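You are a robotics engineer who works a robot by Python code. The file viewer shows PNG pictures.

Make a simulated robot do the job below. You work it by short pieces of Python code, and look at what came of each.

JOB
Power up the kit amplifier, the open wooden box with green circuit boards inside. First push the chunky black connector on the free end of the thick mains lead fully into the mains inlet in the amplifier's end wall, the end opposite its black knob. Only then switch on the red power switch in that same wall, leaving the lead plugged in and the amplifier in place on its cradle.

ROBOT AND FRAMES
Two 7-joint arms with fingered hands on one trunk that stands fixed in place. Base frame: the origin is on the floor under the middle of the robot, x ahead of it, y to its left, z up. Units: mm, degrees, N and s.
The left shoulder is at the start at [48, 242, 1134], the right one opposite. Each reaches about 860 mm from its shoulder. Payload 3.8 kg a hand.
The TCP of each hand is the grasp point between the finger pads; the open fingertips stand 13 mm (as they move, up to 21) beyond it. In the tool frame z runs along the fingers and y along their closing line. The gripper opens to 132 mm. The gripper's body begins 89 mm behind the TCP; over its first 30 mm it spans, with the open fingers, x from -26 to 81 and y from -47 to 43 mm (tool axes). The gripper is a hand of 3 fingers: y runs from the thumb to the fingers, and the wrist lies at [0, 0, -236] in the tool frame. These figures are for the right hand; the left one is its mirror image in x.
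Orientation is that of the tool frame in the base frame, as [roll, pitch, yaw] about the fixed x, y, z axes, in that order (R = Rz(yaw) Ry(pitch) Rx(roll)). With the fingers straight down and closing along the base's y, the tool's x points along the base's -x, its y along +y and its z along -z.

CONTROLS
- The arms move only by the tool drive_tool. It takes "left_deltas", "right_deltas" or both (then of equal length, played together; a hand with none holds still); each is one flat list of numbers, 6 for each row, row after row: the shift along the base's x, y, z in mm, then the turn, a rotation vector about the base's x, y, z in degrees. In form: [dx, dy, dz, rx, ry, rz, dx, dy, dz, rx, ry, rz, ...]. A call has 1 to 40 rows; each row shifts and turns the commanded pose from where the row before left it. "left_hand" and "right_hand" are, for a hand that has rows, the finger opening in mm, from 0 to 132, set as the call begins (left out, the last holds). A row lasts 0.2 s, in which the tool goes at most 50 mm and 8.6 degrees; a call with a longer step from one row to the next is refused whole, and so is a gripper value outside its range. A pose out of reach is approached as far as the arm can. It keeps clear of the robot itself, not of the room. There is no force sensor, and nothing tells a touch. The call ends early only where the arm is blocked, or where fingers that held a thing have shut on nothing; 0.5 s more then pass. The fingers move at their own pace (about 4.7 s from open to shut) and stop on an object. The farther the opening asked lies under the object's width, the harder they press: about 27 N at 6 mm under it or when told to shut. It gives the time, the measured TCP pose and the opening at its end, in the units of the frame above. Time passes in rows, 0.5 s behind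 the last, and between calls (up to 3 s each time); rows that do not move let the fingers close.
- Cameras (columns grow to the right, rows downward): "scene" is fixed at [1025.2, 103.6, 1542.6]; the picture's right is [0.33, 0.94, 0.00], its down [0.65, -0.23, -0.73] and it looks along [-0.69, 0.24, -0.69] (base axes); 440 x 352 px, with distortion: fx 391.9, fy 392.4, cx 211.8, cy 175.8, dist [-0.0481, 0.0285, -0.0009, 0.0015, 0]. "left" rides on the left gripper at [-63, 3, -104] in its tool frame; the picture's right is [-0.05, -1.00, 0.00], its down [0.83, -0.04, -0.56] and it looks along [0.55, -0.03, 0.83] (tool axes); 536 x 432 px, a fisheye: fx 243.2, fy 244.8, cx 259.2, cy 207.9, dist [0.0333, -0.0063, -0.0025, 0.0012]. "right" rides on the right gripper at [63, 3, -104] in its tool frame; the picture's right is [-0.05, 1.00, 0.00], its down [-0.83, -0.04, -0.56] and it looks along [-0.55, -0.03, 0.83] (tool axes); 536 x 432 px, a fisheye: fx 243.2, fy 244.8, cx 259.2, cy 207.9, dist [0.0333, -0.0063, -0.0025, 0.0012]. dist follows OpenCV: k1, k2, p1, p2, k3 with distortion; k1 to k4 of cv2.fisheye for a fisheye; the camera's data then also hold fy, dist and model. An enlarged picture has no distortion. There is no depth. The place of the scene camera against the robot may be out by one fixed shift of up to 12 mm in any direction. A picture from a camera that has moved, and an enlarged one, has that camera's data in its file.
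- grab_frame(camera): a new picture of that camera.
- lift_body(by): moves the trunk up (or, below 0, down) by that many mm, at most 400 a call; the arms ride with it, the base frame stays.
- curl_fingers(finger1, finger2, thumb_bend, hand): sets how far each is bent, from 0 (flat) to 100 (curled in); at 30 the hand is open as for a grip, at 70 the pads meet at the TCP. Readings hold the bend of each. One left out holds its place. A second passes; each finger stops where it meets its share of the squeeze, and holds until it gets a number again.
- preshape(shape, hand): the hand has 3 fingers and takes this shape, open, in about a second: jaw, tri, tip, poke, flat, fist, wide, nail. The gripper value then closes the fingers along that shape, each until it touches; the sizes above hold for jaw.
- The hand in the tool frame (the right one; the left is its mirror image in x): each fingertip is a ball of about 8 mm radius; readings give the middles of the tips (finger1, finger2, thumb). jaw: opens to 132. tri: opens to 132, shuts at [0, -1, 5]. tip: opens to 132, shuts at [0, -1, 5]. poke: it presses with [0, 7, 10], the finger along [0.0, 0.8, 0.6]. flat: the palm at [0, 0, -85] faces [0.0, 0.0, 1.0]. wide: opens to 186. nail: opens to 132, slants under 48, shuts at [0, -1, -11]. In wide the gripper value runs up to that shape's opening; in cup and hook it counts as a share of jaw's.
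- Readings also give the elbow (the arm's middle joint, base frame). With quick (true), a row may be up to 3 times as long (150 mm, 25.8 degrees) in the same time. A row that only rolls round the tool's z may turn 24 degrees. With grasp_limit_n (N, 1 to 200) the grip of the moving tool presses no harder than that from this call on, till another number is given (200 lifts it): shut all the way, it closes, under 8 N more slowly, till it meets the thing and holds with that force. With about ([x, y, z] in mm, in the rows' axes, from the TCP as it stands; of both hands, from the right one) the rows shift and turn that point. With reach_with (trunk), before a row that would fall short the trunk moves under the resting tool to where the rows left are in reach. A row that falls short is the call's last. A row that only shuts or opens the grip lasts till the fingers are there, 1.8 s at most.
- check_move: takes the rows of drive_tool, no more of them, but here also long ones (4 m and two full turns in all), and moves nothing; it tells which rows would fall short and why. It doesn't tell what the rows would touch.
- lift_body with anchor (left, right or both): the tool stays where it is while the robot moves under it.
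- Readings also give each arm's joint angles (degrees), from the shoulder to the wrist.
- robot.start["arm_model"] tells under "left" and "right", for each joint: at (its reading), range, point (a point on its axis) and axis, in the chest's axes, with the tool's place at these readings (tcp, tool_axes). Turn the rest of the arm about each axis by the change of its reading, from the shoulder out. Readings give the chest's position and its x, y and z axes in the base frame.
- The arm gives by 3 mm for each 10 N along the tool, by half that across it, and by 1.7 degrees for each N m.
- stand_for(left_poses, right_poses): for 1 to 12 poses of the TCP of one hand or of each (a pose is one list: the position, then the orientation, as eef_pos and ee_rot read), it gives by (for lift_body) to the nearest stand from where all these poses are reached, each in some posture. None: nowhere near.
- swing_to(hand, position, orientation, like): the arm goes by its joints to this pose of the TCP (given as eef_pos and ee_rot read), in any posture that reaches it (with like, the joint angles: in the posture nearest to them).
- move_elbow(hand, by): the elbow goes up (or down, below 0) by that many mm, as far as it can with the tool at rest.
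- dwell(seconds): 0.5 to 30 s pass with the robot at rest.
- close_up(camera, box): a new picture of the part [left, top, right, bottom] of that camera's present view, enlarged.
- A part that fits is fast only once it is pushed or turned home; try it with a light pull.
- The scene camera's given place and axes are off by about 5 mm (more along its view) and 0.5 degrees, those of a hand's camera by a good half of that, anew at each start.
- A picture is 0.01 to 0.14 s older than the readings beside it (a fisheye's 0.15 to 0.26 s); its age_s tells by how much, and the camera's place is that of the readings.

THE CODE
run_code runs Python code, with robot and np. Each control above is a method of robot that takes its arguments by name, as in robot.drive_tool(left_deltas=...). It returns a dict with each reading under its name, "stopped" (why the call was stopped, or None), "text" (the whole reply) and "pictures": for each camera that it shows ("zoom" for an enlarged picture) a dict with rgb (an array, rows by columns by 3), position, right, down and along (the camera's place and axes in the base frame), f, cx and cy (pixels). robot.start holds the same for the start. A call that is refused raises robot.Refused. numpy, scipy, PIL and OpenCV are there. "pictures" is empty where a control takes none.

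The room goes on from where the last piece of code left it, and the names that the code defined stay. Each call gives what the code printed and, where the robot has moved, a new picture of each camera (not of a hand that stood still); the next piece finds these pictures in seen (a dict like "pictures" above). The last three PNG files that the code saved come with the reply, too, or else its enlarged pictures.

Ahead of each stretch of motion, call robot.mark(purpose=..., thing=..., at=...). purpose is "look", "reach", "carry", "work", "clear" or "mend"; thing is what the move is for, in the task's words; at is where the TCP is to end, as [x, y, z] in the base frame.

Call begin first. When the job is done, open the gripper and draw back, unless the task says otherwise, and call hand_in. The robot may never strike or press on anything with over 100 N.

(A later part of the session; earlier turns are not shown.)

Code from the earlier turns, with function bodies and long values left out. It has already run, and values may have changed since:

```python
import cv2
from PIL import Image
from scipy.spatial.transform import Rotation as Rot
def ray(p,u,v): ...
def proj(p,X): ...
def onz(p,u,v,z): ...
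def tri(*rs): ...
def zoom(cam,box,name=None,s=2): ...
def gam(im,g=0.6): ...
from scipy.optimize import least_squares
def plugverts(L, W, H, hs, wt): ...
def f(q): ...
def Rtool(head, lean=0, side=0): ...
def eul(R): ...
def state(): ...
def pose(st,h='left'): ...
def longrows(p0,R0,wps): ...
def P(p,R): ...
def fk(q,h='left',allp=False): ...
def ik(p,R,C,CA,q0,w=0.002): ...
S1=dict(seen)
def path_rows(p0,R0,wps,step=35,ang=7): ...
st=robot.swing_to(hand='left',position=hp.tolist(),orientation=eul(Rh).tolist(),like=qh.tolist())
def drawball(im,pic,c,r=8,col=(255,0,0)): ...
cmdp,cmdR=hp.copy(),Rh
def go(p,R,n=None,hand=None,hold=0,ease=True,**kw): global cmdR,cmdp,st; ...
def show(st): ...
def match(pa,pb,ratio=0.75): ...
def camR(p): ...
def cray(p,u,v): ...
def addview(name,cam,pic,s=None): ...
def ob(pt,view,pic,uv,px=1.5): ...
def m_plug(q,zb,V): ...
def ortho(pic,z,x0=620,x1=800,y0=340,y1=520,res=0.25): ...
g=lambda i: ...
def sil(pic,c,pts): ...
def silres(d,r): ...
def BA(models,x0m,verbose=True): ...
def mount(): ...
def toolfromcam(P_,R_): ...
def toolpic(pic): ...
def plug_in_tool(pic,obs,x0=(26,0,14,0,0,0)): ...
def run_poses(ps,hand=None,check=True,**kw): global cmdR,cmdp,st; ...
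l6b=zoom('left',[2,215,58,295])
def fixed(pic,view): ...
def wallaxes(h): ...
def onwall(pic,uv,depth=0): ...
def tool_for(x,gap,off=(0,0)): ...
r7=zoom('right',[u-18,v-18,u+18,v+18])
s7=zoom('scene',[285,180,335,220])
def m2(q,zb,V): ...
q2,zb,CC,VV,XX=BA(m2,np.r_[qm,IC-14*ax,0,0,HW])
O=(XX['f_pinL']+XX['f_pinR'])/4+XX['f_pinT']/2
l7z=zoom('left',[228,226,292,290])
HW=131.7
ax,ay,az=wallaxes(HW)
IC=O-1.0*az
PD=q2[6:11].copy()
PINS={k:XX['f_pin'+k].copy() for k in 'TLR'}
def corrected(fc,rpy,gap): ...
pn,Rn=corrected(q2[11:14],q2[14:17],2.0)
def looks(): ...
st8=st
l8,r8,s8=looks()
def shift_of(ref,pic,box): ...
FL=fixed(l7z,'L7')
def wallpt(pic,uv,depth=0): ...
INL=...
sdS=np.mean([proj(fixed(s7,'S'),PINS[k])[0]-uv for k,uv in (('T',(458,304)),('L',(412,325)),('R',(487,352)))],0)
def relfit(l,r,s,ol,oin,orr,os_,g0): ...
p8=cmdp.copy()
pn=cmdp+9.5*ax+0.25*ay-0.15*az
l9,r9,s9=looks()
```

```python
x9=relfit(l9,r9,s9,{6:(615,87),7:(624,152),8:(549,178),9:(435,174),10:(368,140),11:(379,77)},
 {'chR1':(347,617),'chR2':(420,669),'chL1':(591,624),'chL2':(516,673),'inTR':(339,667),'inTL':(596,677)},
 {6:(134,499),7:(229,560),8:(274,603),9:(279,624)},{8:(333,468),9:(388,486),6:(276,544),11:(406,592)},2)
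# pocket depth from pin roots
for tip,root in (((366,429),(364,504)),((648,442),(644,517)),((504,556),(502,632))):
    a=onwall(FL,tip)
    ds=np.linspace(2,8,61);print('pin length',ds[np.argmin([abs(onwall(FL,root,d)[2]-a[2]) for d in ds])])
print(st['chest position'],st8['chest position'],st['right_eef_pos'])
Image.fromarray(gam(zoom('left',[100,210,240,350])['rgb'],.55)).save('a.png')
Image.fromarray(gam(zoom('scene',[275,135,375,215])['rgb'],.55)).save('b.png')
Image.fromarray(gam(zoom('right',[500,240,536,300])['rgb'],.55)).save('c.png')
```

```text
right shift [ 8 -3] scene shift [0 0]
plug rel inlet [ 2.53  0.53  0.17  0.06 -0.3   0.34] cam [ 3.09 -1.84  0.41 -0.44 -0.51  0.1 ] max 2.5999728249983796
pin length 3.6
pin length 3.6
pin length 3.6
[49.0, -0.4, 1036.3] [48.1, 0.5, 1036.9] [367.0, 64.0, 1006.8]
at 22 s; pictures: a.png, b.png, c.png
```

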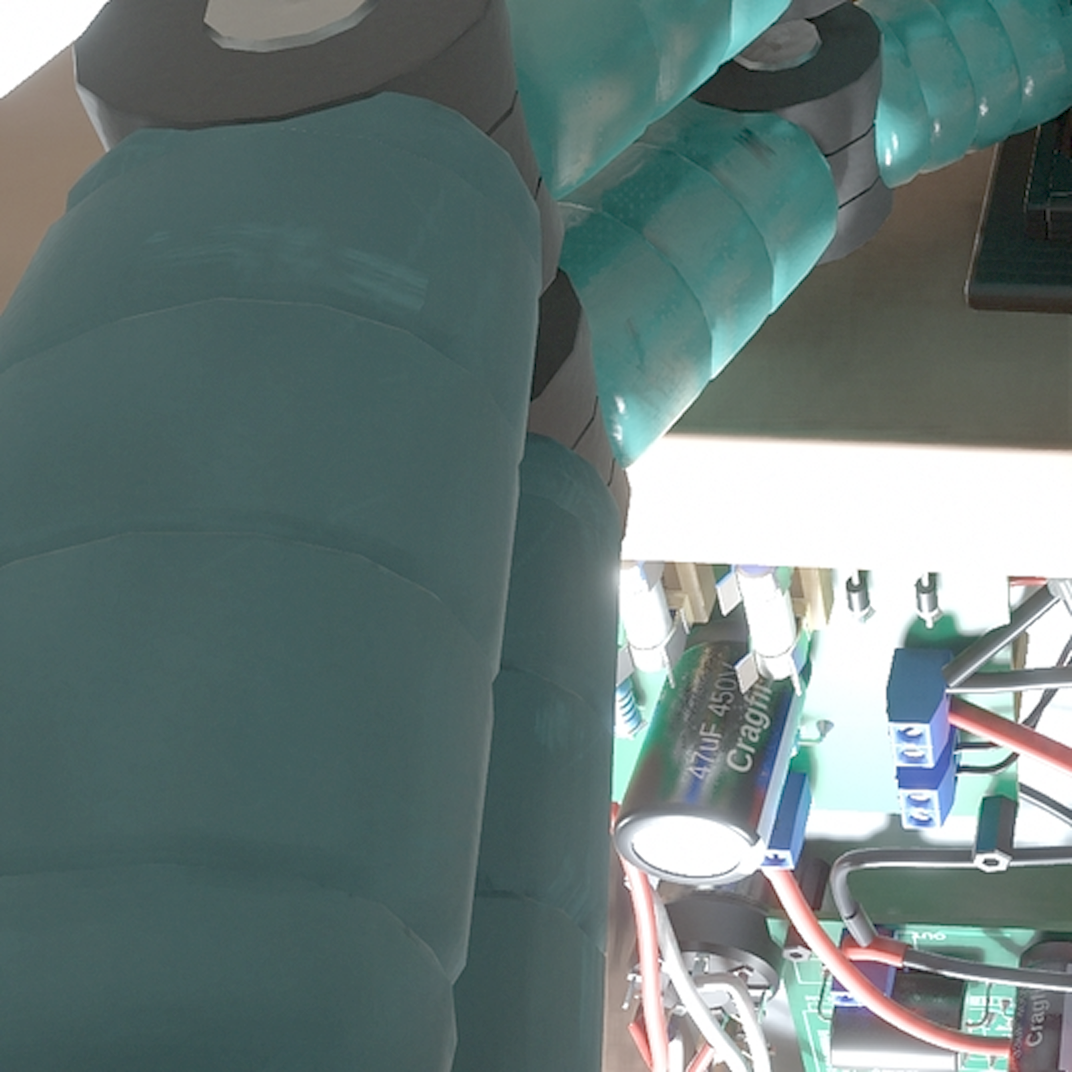

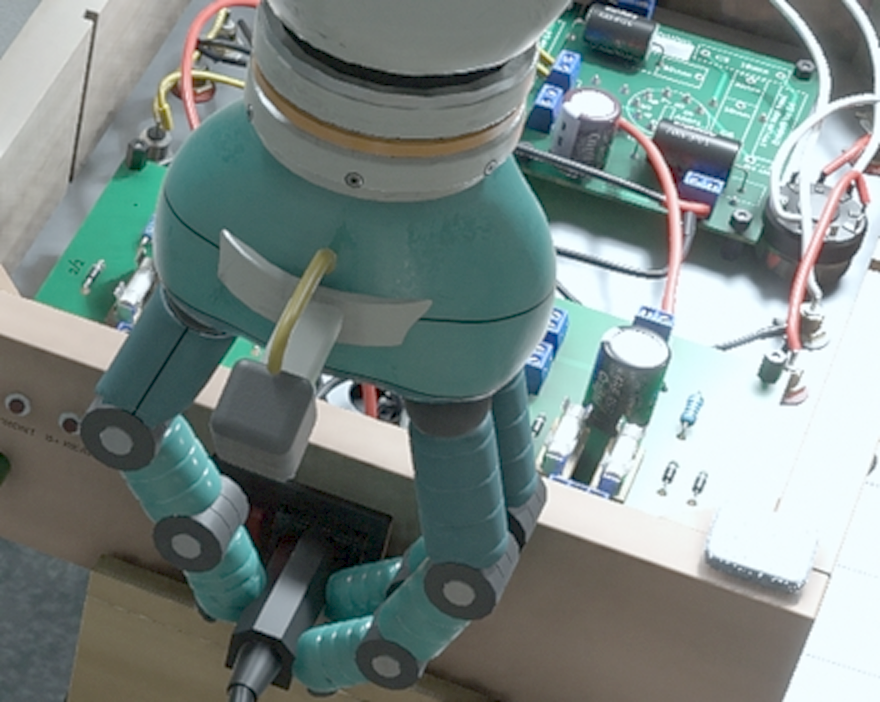

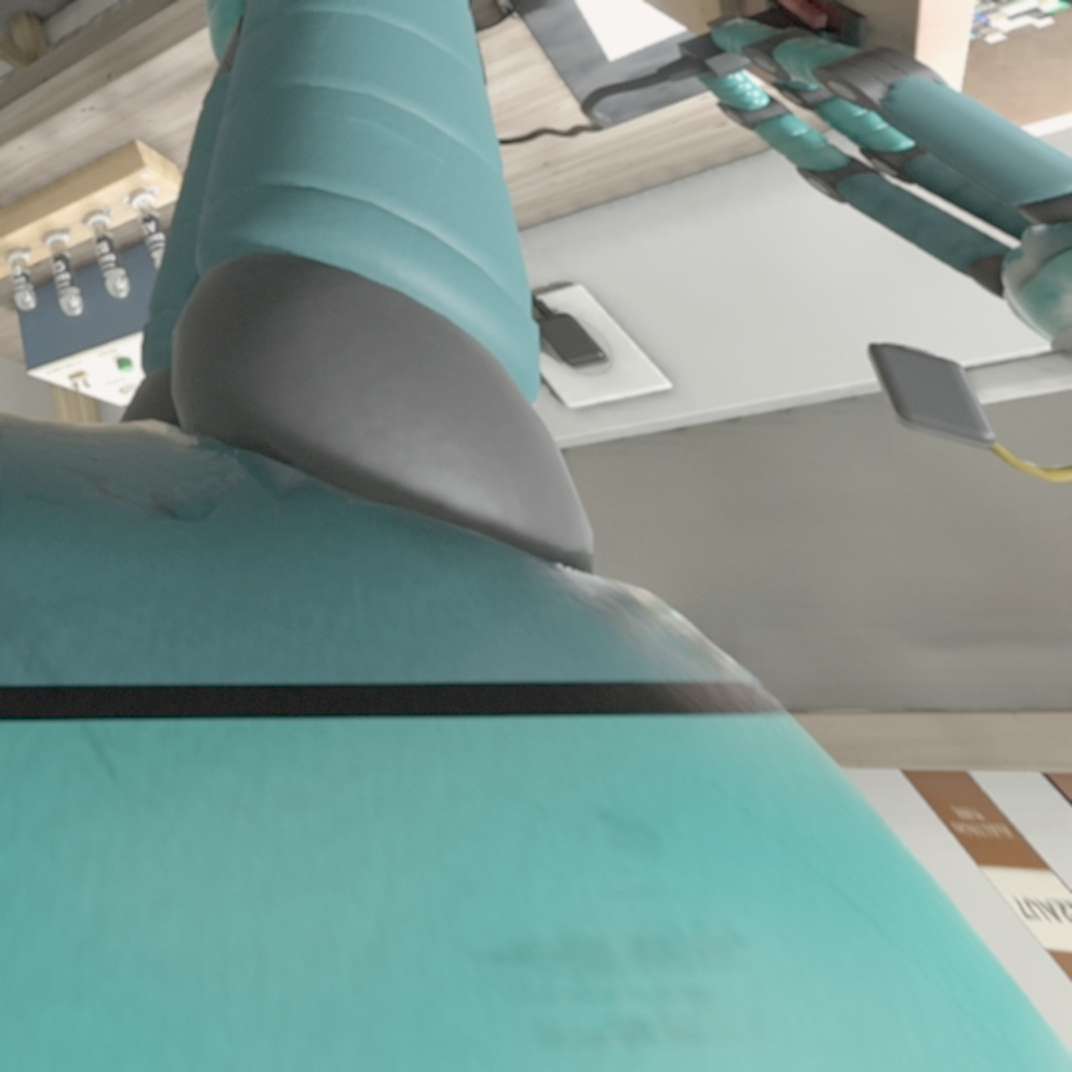

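```python
pn=cmdp+3*ax-0.3*ay
go(pn,cmdR,n=3)
st10=st;l10,r10,s10=looks()
print(shift_of(r7,r10,(640,110,780,260)),shift_of(r9,r10,(110,480,240,600)),shift_of(s9,s10,(560,220,630,300)),shift_of(s9,s10,(270,470,410,610)))
print(shift_of(l9,l10,(300,660,630,830)),shift_of(l9,l10,(390,60,640,200)))
```

```text
stopped None t 22.7
  left_eef_pos [552.5, 493.8, 922.4]
  left_ee_rot [178.5, 1.1, 130.6]
  left_opening 15.0
  left_bend [66.0, 66.0, 67.0]
  left_fingertips [[-11.6, 14.9, 4.0], [11.6, 15.5, 3.6], [0.0, -12.6, 3.1]]
  left_joint angles [97.9, 89.8, -50.6, 73.5, -86.8, 102.7, -129.8]
  cmd [547.81 498.89 923.14] [178.78   0.58 130.76]
[17 -6] [13 -1] [ 0 -1] [ 1 -2]
[  6 -10] [ 0 -4]
at 23 s; pictures: scene, a.png, b.png, c.png
```

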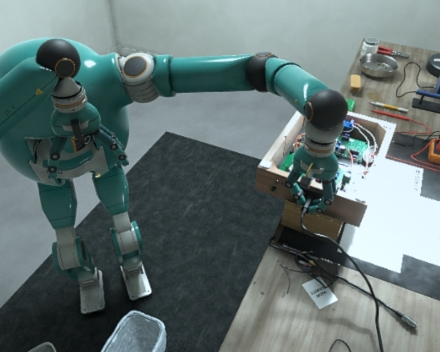

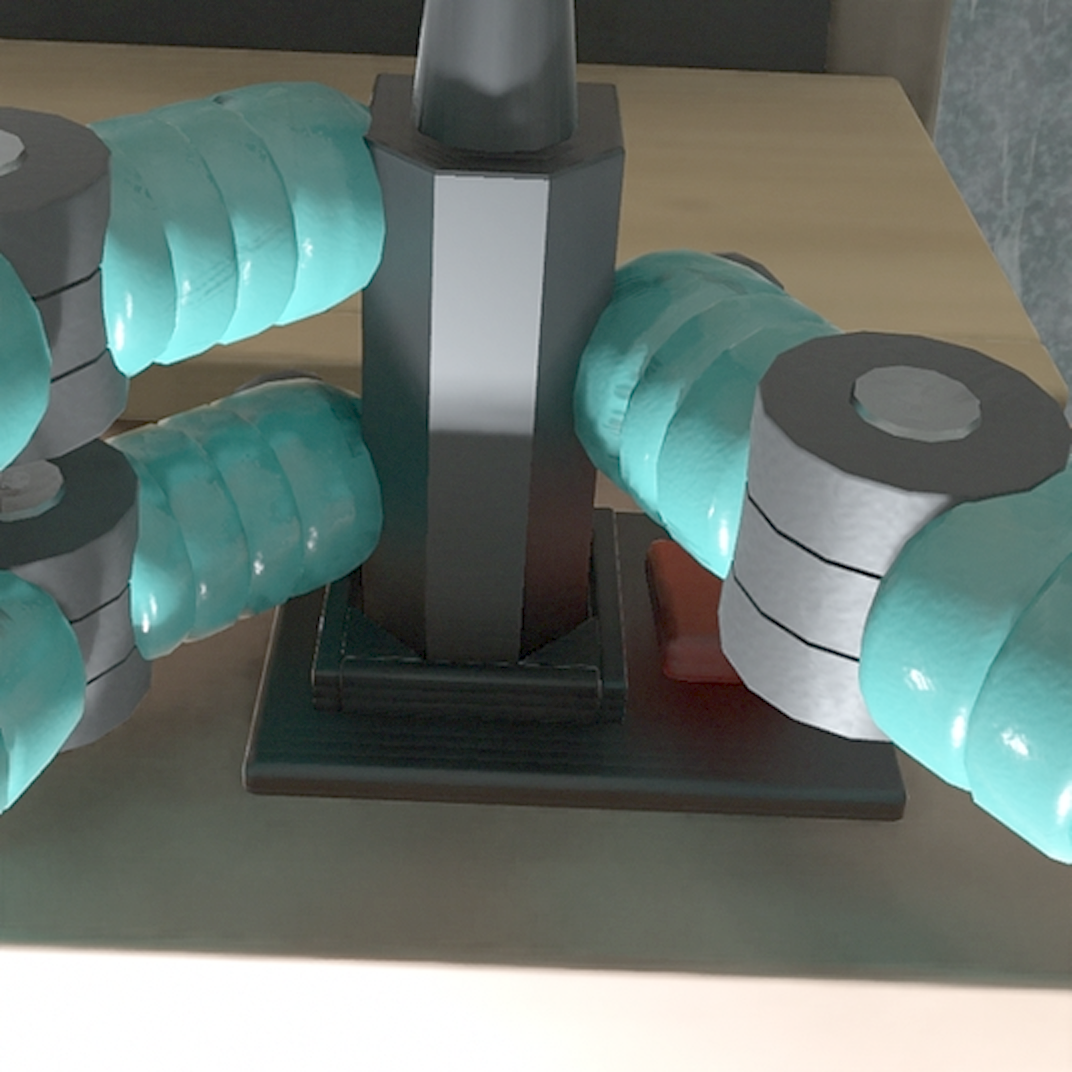

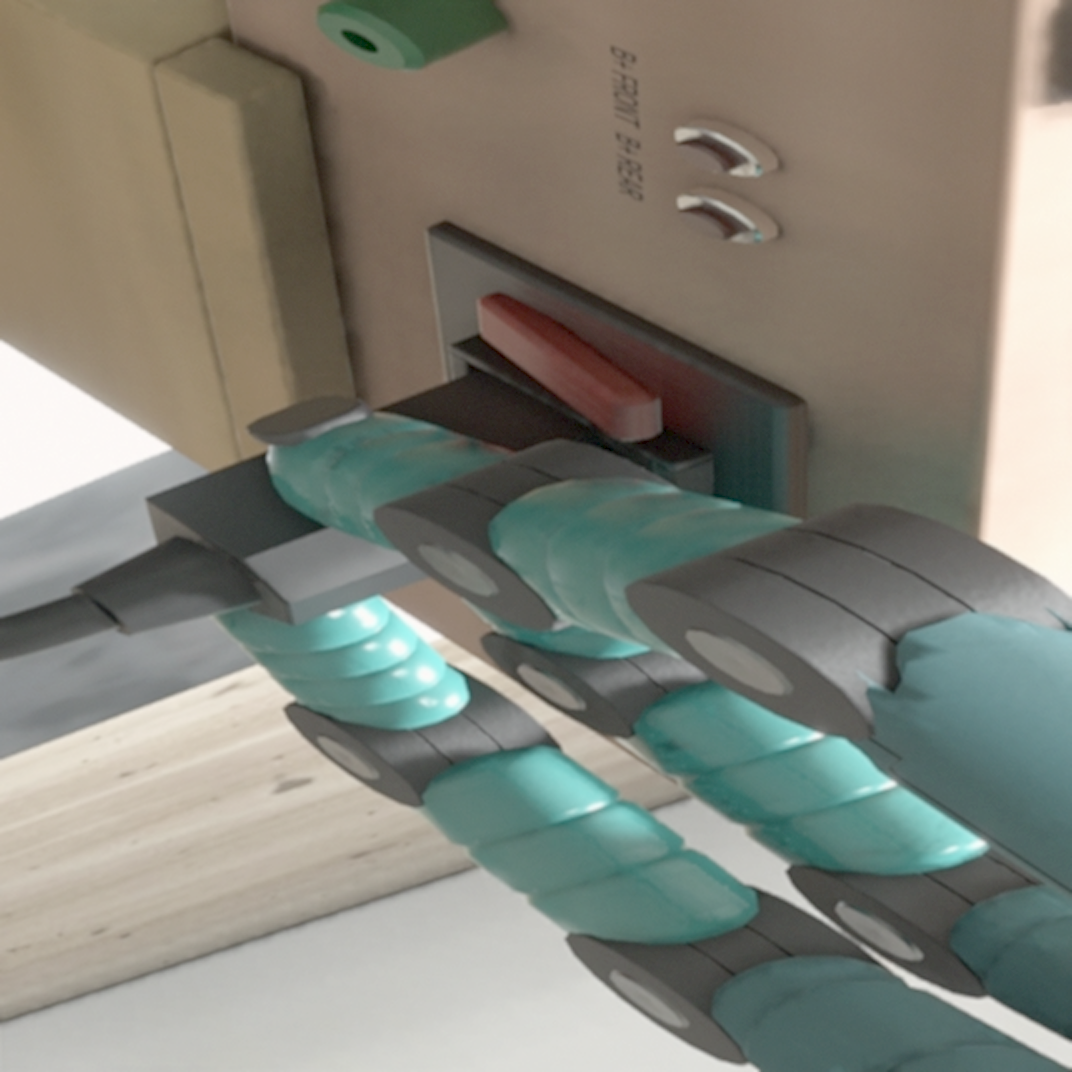

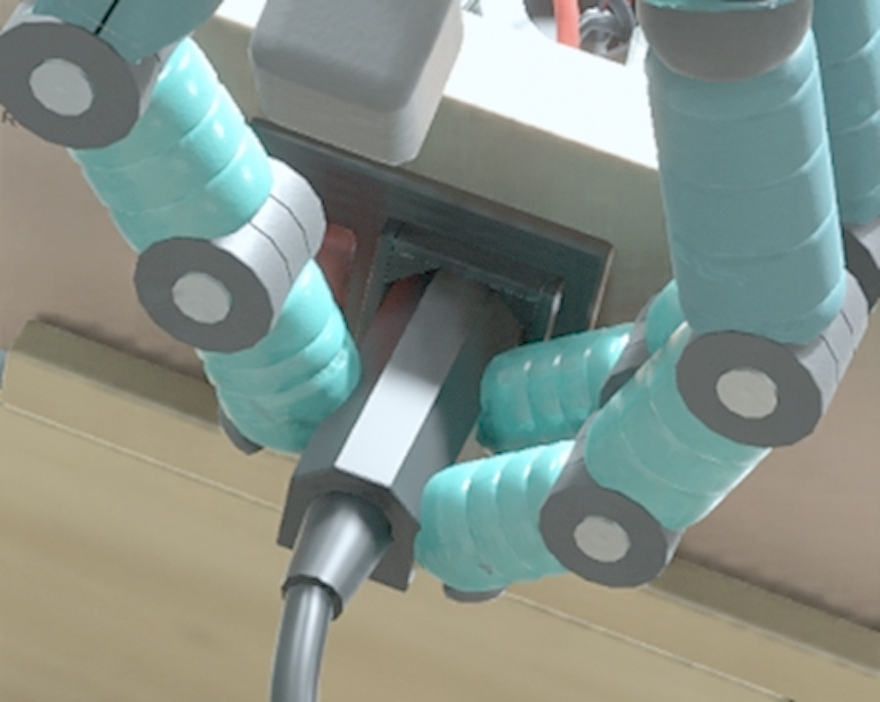

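```python
u,v=proj(S1['right'],IC-16*ax)[0]
r10z=zoom('right',[u-11,v-11,u+11,v+11]);Image.fromarray(gam(r10z['rgb'],.5)).save('b.png')
l10z=zoom('left',[226,205,294,273]);Image.fromarray(gam(l10z['rgb'],.42)).save('a.png')
x10=relfit(l10,r10,s10,{6:(615,84),7:(624,148),8:(549,174),9:(435,170),10:(367,137),11:(378,74)},
 {'chR1':(352,607),'chR2':(426,659),'chL1':(597,615),'chL2':(522,663),'inTR':(345,657),'inTL':(602,667)},
 {6:(146+4,498),7:(243+3,559),8:(289+3,602),9:(294+3,623)},{8:(334,466),9:(389,484),6:(277,542),11:(407,590)},2)
# shroud height from the earlier unobstructed views
F6=fixed(l6b,'L6');F7=fixed(r7,'R7');W=np.array([ax,ay,az])
for n,rs in [('chL1',[(F6,(638,541)),(FL,(780,531))]),('chR1',[(F6,(445,361)),(FL,(232,505))]),('chR2',[(F6,(411,485)),(FL,(392,638))]),('inTL',[(F6,(551,607)),(FL,(789,659))]),
  ('floorBR',[(F6,(620,256)),(FL,(260,337))]),('floorBL',[(F6,(768,412)),(FL,(757,357))]),('baseTR',[(F6,(237,449)),(FL,(215,755))]),('baseTL',[(F6,(468,632)),(FL,(779,781))]),
  ('pinroot',[(F6,(443,452)),(FL,(442,630))]),('pintip',[(F6,(497,451)),(FL,(444,553))])]:
    X,e=tri(*[ray(p,*uv) for p,uv in rs]);print(n,W@(X-IC),e)
```

```text
right shift [17 -6] scene shift [ 0 -1]
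plug rel inlet [ 2.85  0.15  0.58 -0.06 -0.22  0.01] cam [ 4.2  -3.98  1.03 -0.45 -0.62 -0.31] max 2.1005239528051263
chL1 [-0.06  9.57  3.49] [0.1, 0.1]
chR1 [-0.18 -9.44  3.55] [0.0, 0.0]
chR2 [-0.25 -3.61  9.45] [0.1, 0.1]
inTL [0.1  9.66 9.31] [0.0, 0.0]
floorBR [ 1.76 -8.93 -8.15] [0.6, 0.6]
floorBL [ 3.66  9.69 -9.9 ] [0.1, 0.1]
baseTR [ 3.7  -9.35 11.36] [0.0, 0.0]
baseTL [ 3.56  9.6  11.4 ] [0.1, 0.1]
pinroot [ 3.93 -1.93  4.93] [0.0, 0.0]
pintip [ 0.2  -2.02  4.98] [0.0, 0.0]
at 23 s; pictures: b.png, a.png
```

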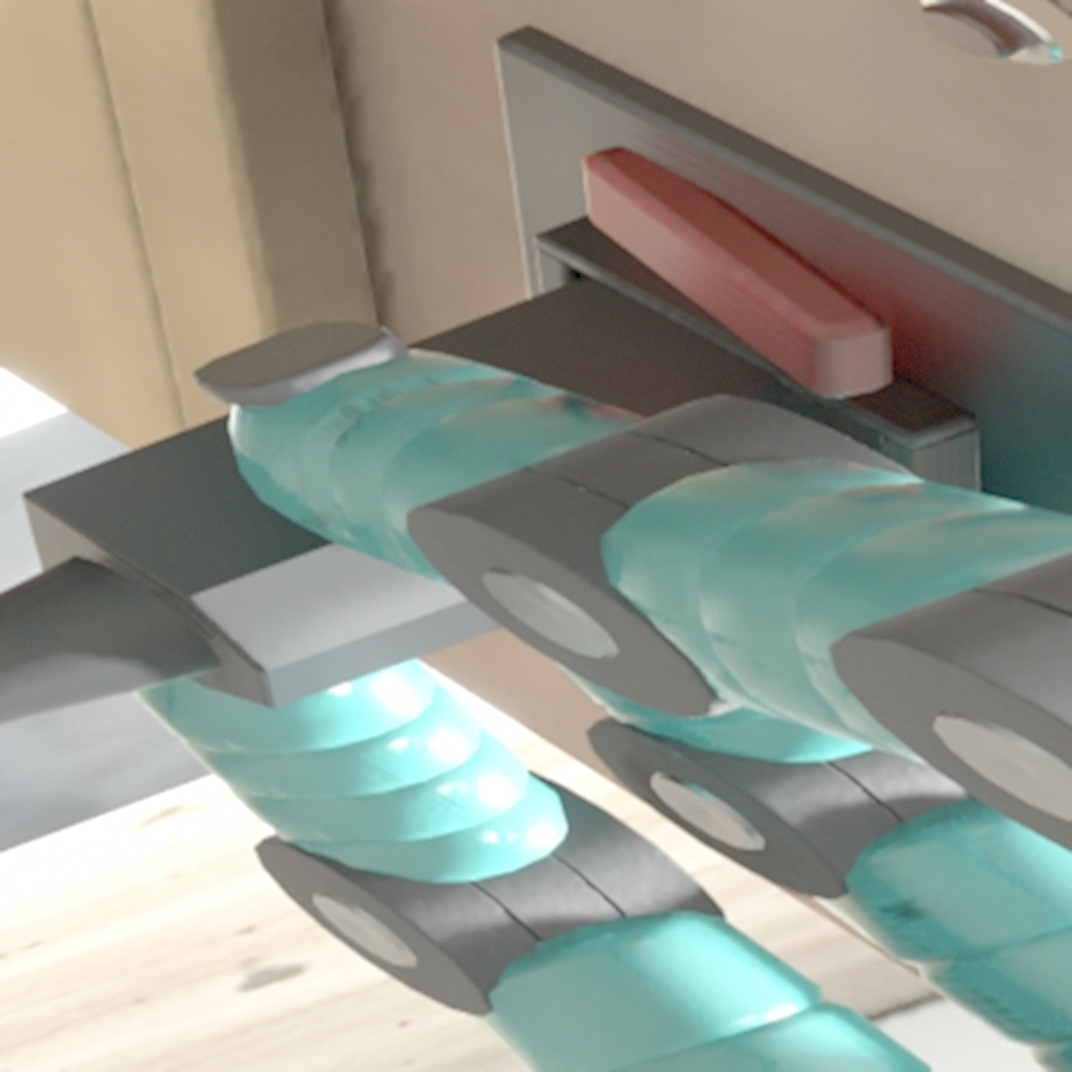

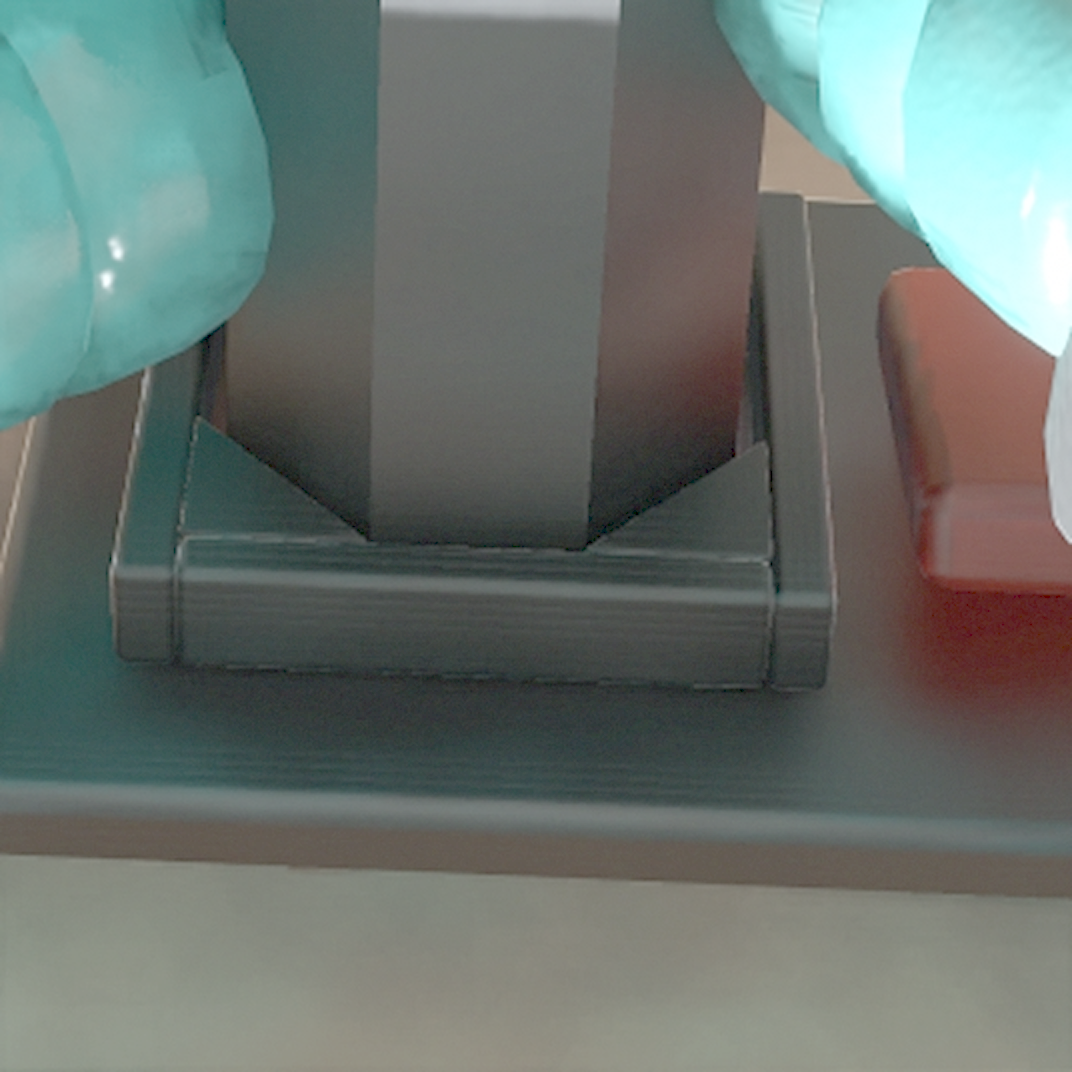

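```python
def gray(p): return cv2.GaussianBlur(cv2.cvtColor(gam(p['rgb'],.55),cv2.COLOR_RGB2GRAY).astype(np.float32),(0,0),1.2)
def sub(ga,gb,c,h=30,s=40,guess=None):
    x,y=map(int,c);gx,gy=map(int,guess if guess is not None else c)
    x0,y0=max(0,gx-h-s),max(0,gy-h-s)
    m=cv2.matchTemplate(gb[y0:gy+h+s,x0:gx+h+s],ga[y-h:y+h,x-h:x+h],cv2.TM_CCOEFF_NORMED);_,v,_,(i,j)=cv2.minMaxLoc(m)
    q=lambda a,b,c_:(a-c_)/(2*(a-2*b+c_))
    return np.array([x0+i+h+q(*m[j,i-1:i+2]),y0+j+h+q(*m[j-1:j+2,i])])
def rfix(r,pts=((690,155),(700,225),(430,240),(345,45),(160,70),(775,410))):
    F=fixed(r7,'R7');ga,gb=gray(r7),gray(r)
    A=np.array([ray(F,*c)[1] for c in pts]);B=np.array([cray(r,*sub(ga,gb,c)) for c in pts])
    Rr,e=Rot.align_vectors(A,B);q=dict(r);q['position']=F['position'];q['right'],q['down'],q['along']=Rr.as_matrix().T
    return q
def sideview(q,y=8.45,res=0.05):
    xs=np.arange(-48,10,res);zs=np.arange(14,-14,-res);X,Z=np.meshgrid(xs,zs)
    G=IC+X.reshape(-1,1)*ax+y*ay+Z.reshape(-1,1)*az
    uv=proj(q,G).reshape(*X.shape,2).astype(np.float32);return cv2.remap(gam(q['rgb'],.5),uv[...,0],uv[...,1],cv2.INTER_CUBIC)
def onside(q,uv,y):
    o,d=ray(q,*uv);X=o+d*((IC+y*ay-o)@ay)/(d@ay);return W@(X-IC)
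for r_,pts,yo in ((r8,[(87,523),(181,585),(442,389),(553,448)],-0.3),(r9,[(134,499),(229,560)],0.5),(r10,[(146,498),(243,559)],0.15)):
    q=rfix(r_);print([onside(q,uv,8.45+yo) for uv in pts])
q=rfix(r7);print('rim',onside(q,(438,349),11.3),onside(q,(697,455),11.5))
Image.fromarray(np.vstack([sideview(rfix(r_)) for r_ in (r8,r10)])).save('a.png')
```

```text
[array([-44.8 ,   8.15,  -7.99]), array([-44.6 ,   8.15,   3.81]), array([-3.54,  8.15, -7.93]), array([-3.23,  8.15,  3.61])]
[array([-39.2 ,   8.95,  -8.55]), array([-39.05,   8.95,   3.11])]
[array([-38.75,   8.6 ,  -8.3 ]), array([-38.48,   8.6 ,   3.41])]
rim [ -0.17  11.3  -11.41] [ 3.61 11.5  11.45]
at 23 s; pictures: a.png
```

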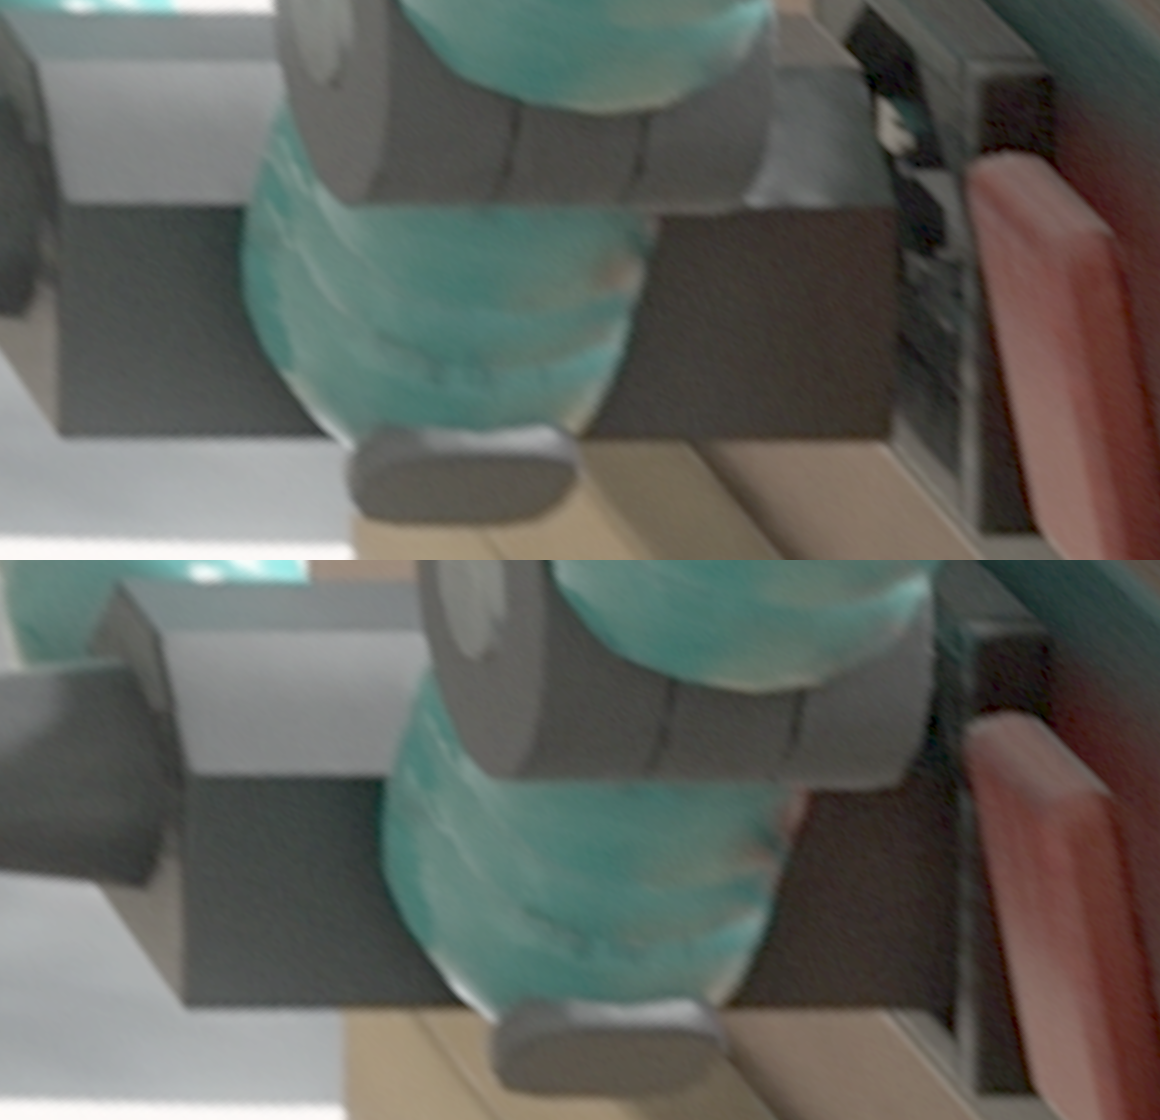

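```python
pn=cmdp+3*ax
go(pn,cmdR,n=3)
st11=st;l11,r11,s11=looks()
def depth(r_,yo=0.1):
    q=rfix(r_);ga,gb=gray(r10),gray(r_)
    P_=[onside(q,sub(ga,gb,c,h=22),8.45+yo) for c in [(146,498),(243,559)]]
    print('depth',np.mean([p[0] for p in P_])+41.33,P_)
depth(r11)
print('right',shift_of(r7,r11,(640,110,780,260)),'amp',sub(gray(s7),gray(s11),(600,255),h=20,s=20)-[600,255])
print(shift_of(l10,l11,(300,660,630,830)),shift_of(l10,l11,(390,60,640,200)))
```

```text
stopped None t 23.6
  left_eef_pos [552.2, 493.6, 924.7]
  left_ee_rot [178.5, 1.2, 130.4]
  left_opening 15.0
  left_bend [66.0, 66.0, 67.0]
  left_fingertips [[-11.6, 14.9, 4.0], [11.6, 15.5, 3.6], [0.0, -12.6, 3.1]]
  left_joint angles [97.7, 90.2, -50.5, 73.6, -86.5, 102.4, -130.2]
  cmd [545.81 501.13 923.14] [178.78   0.58 130.76]
depth 2.646816666744712 [array([-38.8 ,   8.55,  -8.43]), array([-38.57,   8.55,   3.28])]
right [ 24 -10] amp [-1.74 -4.5 ]
[ 4 -1] [ 2 -4]
at 24 s; pictures: scene, a.png, b.png, c.png
```

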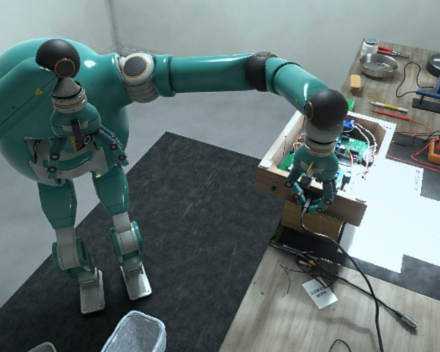

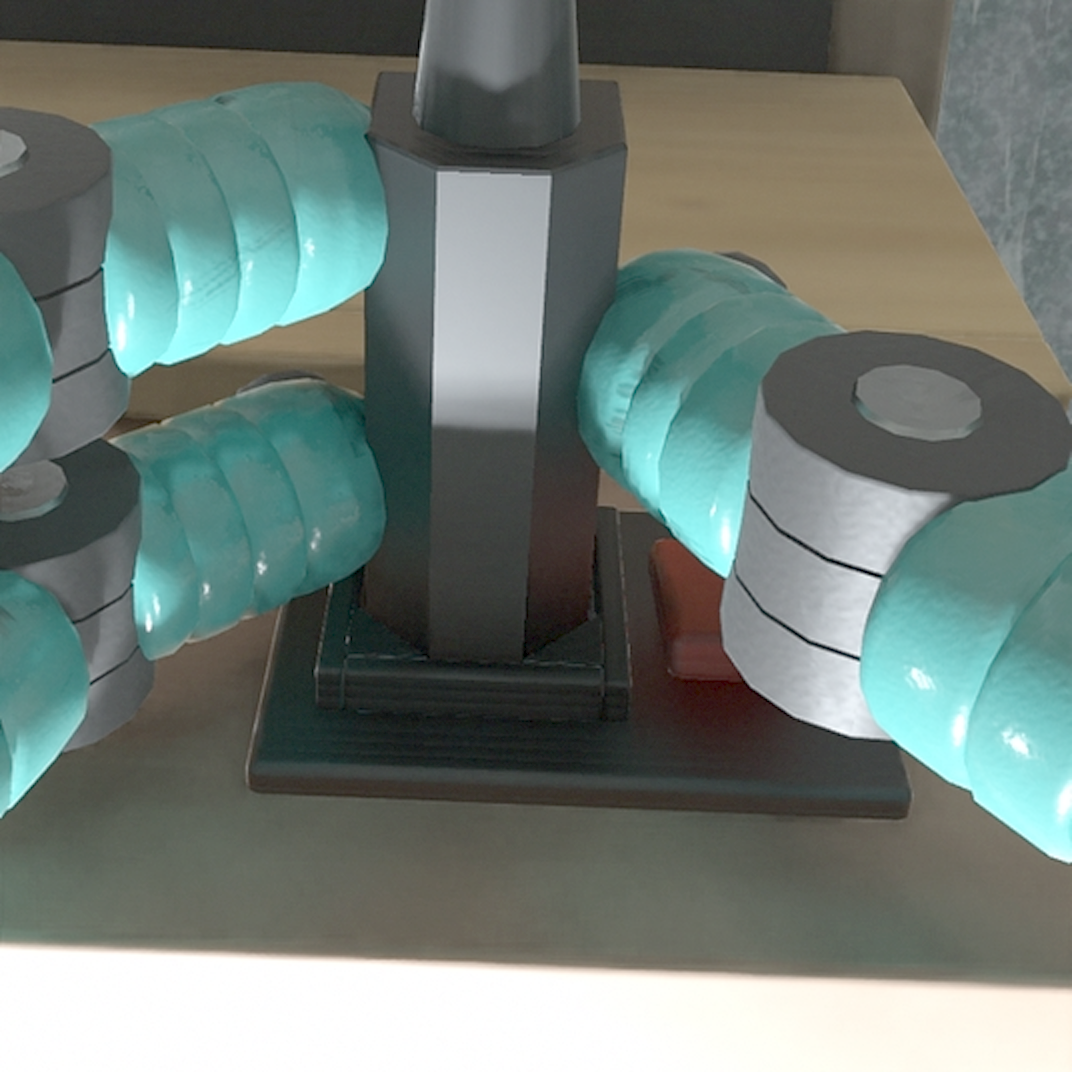

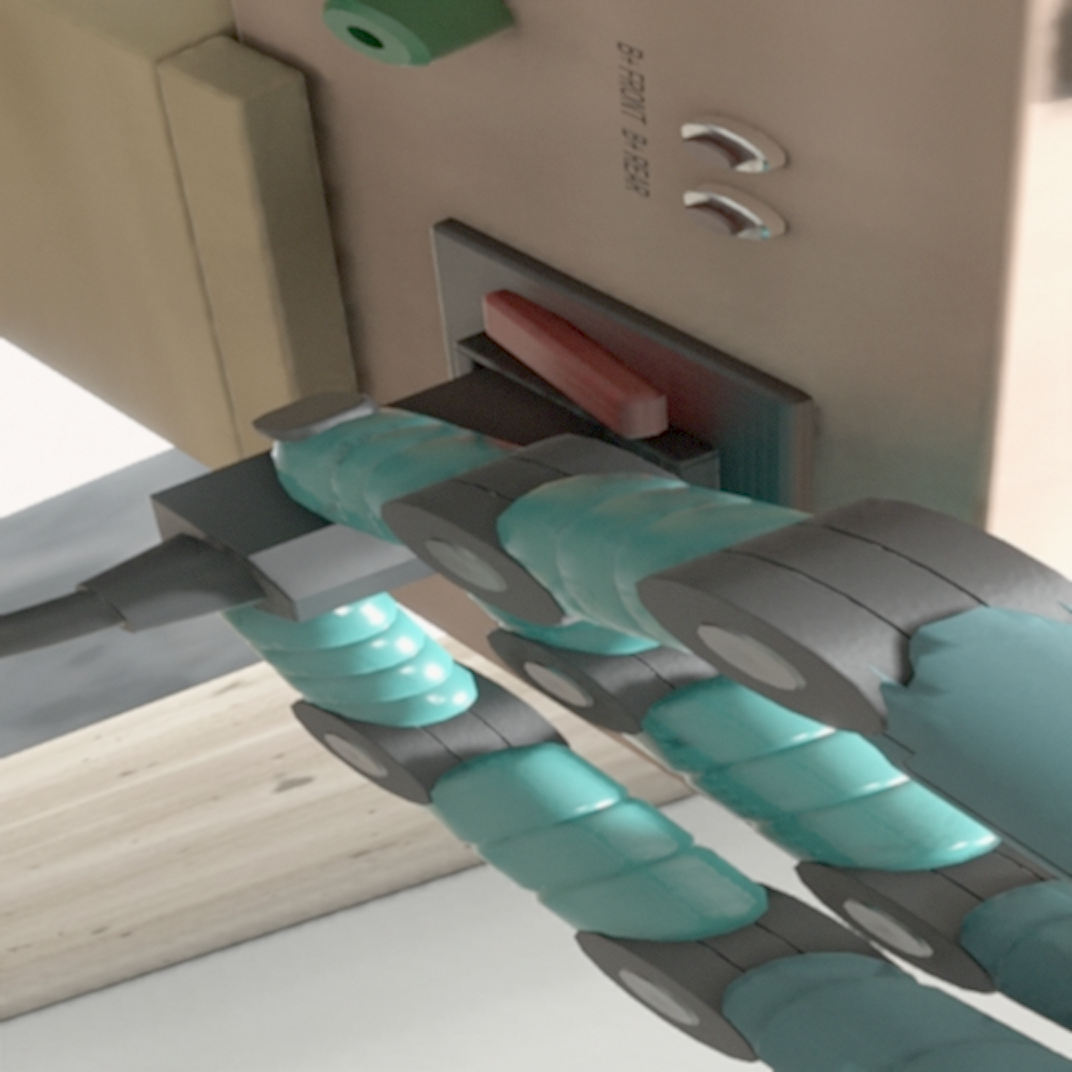

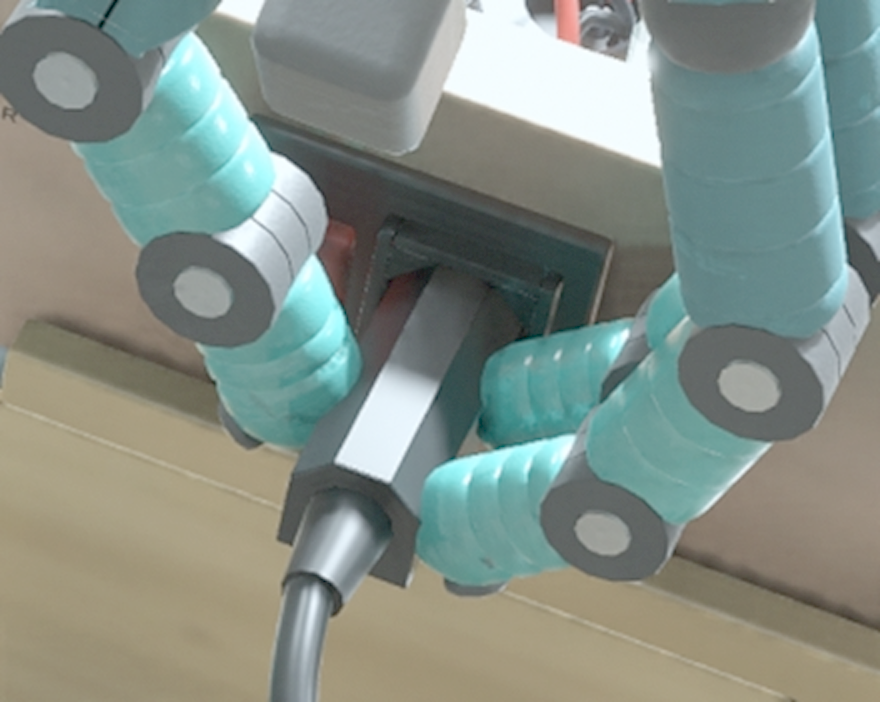

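```python
pn=cmdp-9.5*ax
robot.mark(purpose='work',thing='light test pull on the connector',at=pn.tolist())
go(pn,cmdR,n=5)
st12=st;l12,r12,s12=looks()
depth(r12)
print('right',shift_of(r7,r12,(640,110,780,260)),'amp',sub(gray(s7),gray(s12),(600,255),h=20,s=20)-[600,255])
print(shift_of(l10,l12,(300,660,630,830)),shift_of(l10,l12,(390,60,640,200)))
for s_,c in ((st8,p8),(st12,cmdp)): print(W@(np.array(s_['left_eef_pos'])-c))
```

```text
stopped None t 24.6
  left_eef_pos [552.4, 494.9, 924.4]
  left_ee_rot [178.6, 0.6, 130.9]
  left_opening 14.6
  left_bend [66.0, 67.0, 67.0]
  left_fingertips [[-11.6, 14.9, 4.0], [11.6, 15.5, 3.6], [0.0, -12.6, 3.1]]
  left_joint angles [98.2, 89.3, -50.6, 73.1, -87.4, 103.3, -129.6]
  cmd [552.13 494.04 923.14] [178.78   0.58 130.76]
depth 2.633001894176907 [array([-38.78,   8.55,  -8.85]), array([-38.62,   8.55,   2.89])]
right [ 21 -10] amp [-0.91 -7.31]
[5 3] [7 7]
[ 2.22  0.42 -0.09]
[ 0.47 -0.77  1.26]
at 25 s; pictures: scene, a.png, b.png, c.png
```

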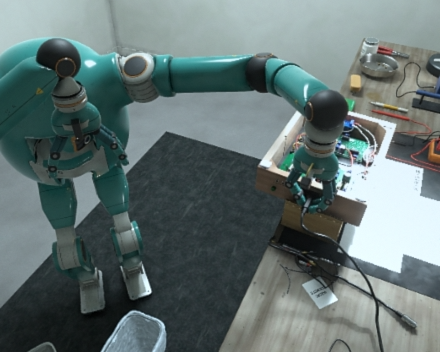

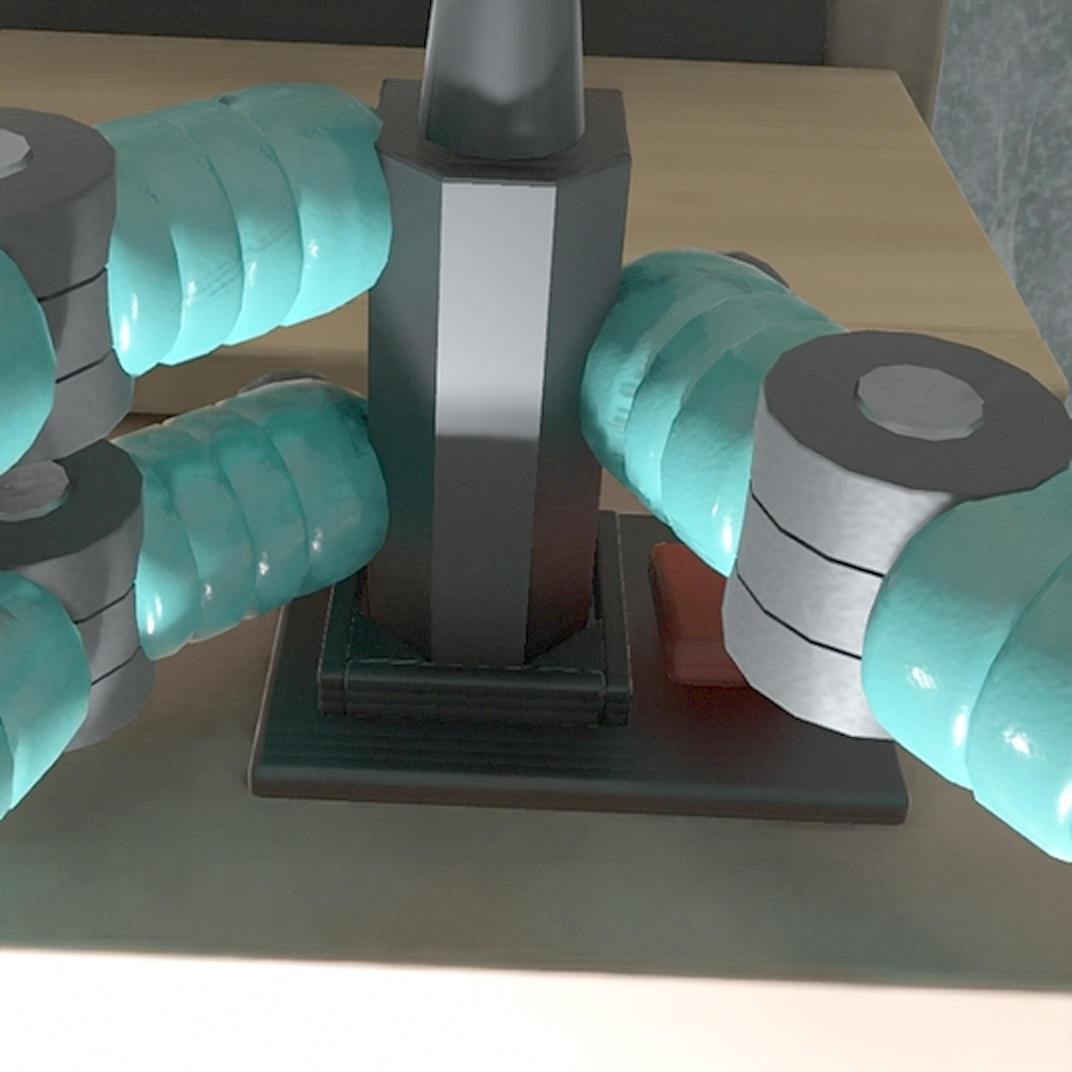

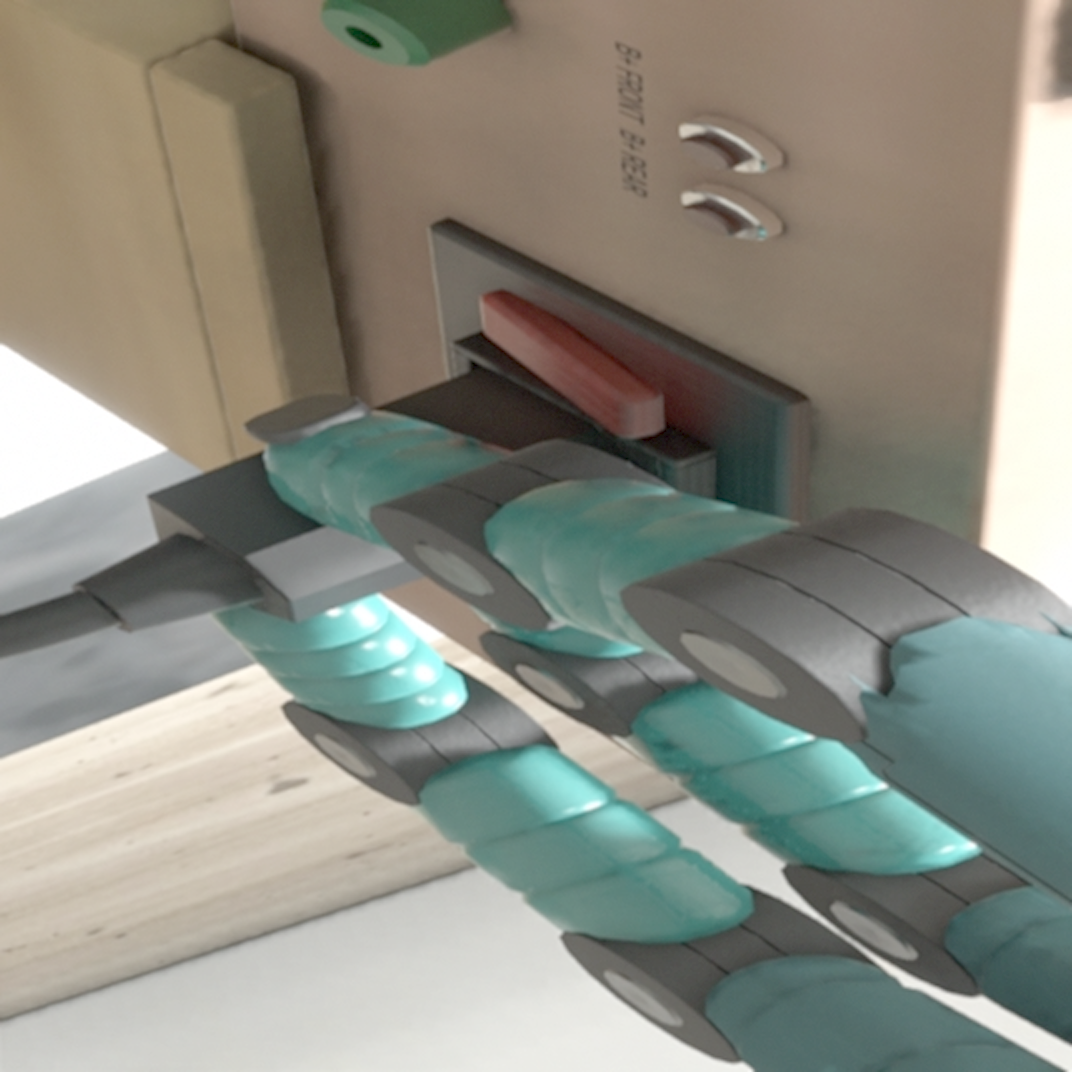

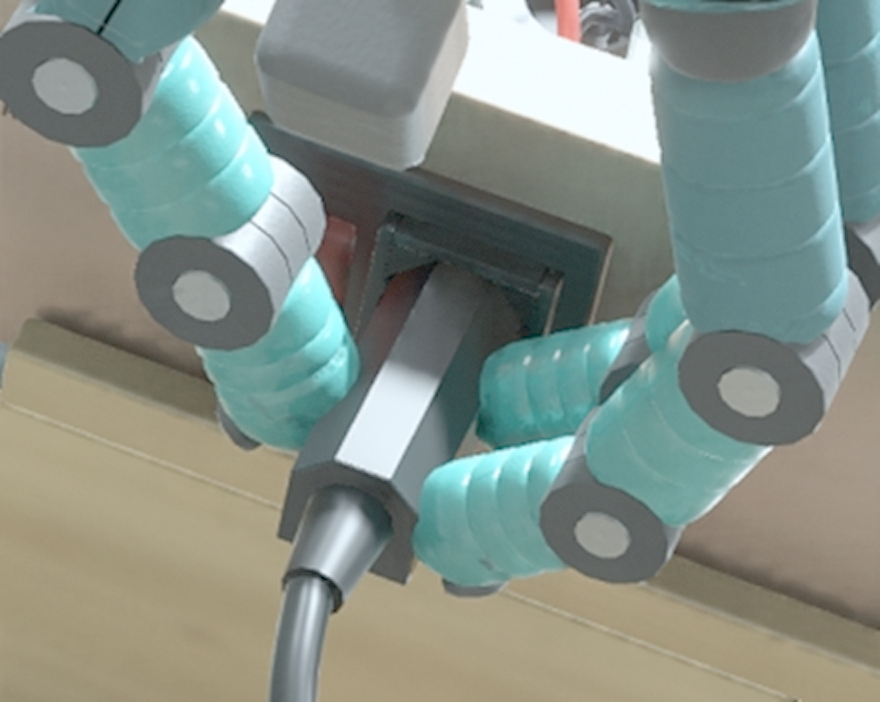

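```python
pn=cmdp-1.6*ax
go(pn,cmdR,n=2)
st13=st;l13,r13,s13=looks()
depth(r13)
print('right',shift_of(r7,r13,(640,110,780,260)),'amp',sub(gray(s7),gray(s13),(600,255),h=20,s=20)-[600,255])
print(shift_of(l10,l13,(300,660,630,830)),shift_of(l10,l13,(390,60,640,200)))
print(W@(np.array(st['left_eef_pos'])-cmdp))
```

```text
stopped None t 25.1
  left_eef_pos [552.6, 494.9, 924.6]
  left_ee_rot [178.7, 0.5, 130.9]
  left_opening 14.6
  left_bend [66.0, 67.0, 67.0]
  left_fingertips [[-11.6, 14.9, 4.0], [12.1, 14.4, 4.6], [0.0, -12.6, 3.1]]
  left_joint angles [98.4, 89.1, -50.7, 72.8, -87.5, 103.5, -129.6]
  cmd [553.2  492.84 923.14] [178.78   0.58 130.76]
depth 2.639380816284749 [array([-38.74,   8.55,  -8.91]), array([-38.64,   8.55,   2.82])]
right [18 -9] amp [-0.81 -7.15]
[6 6] [ 9 11]
[ 1.93 -0.92  1.46]
at 25 s; pictures: scene, a.png, b.png, c.png
```

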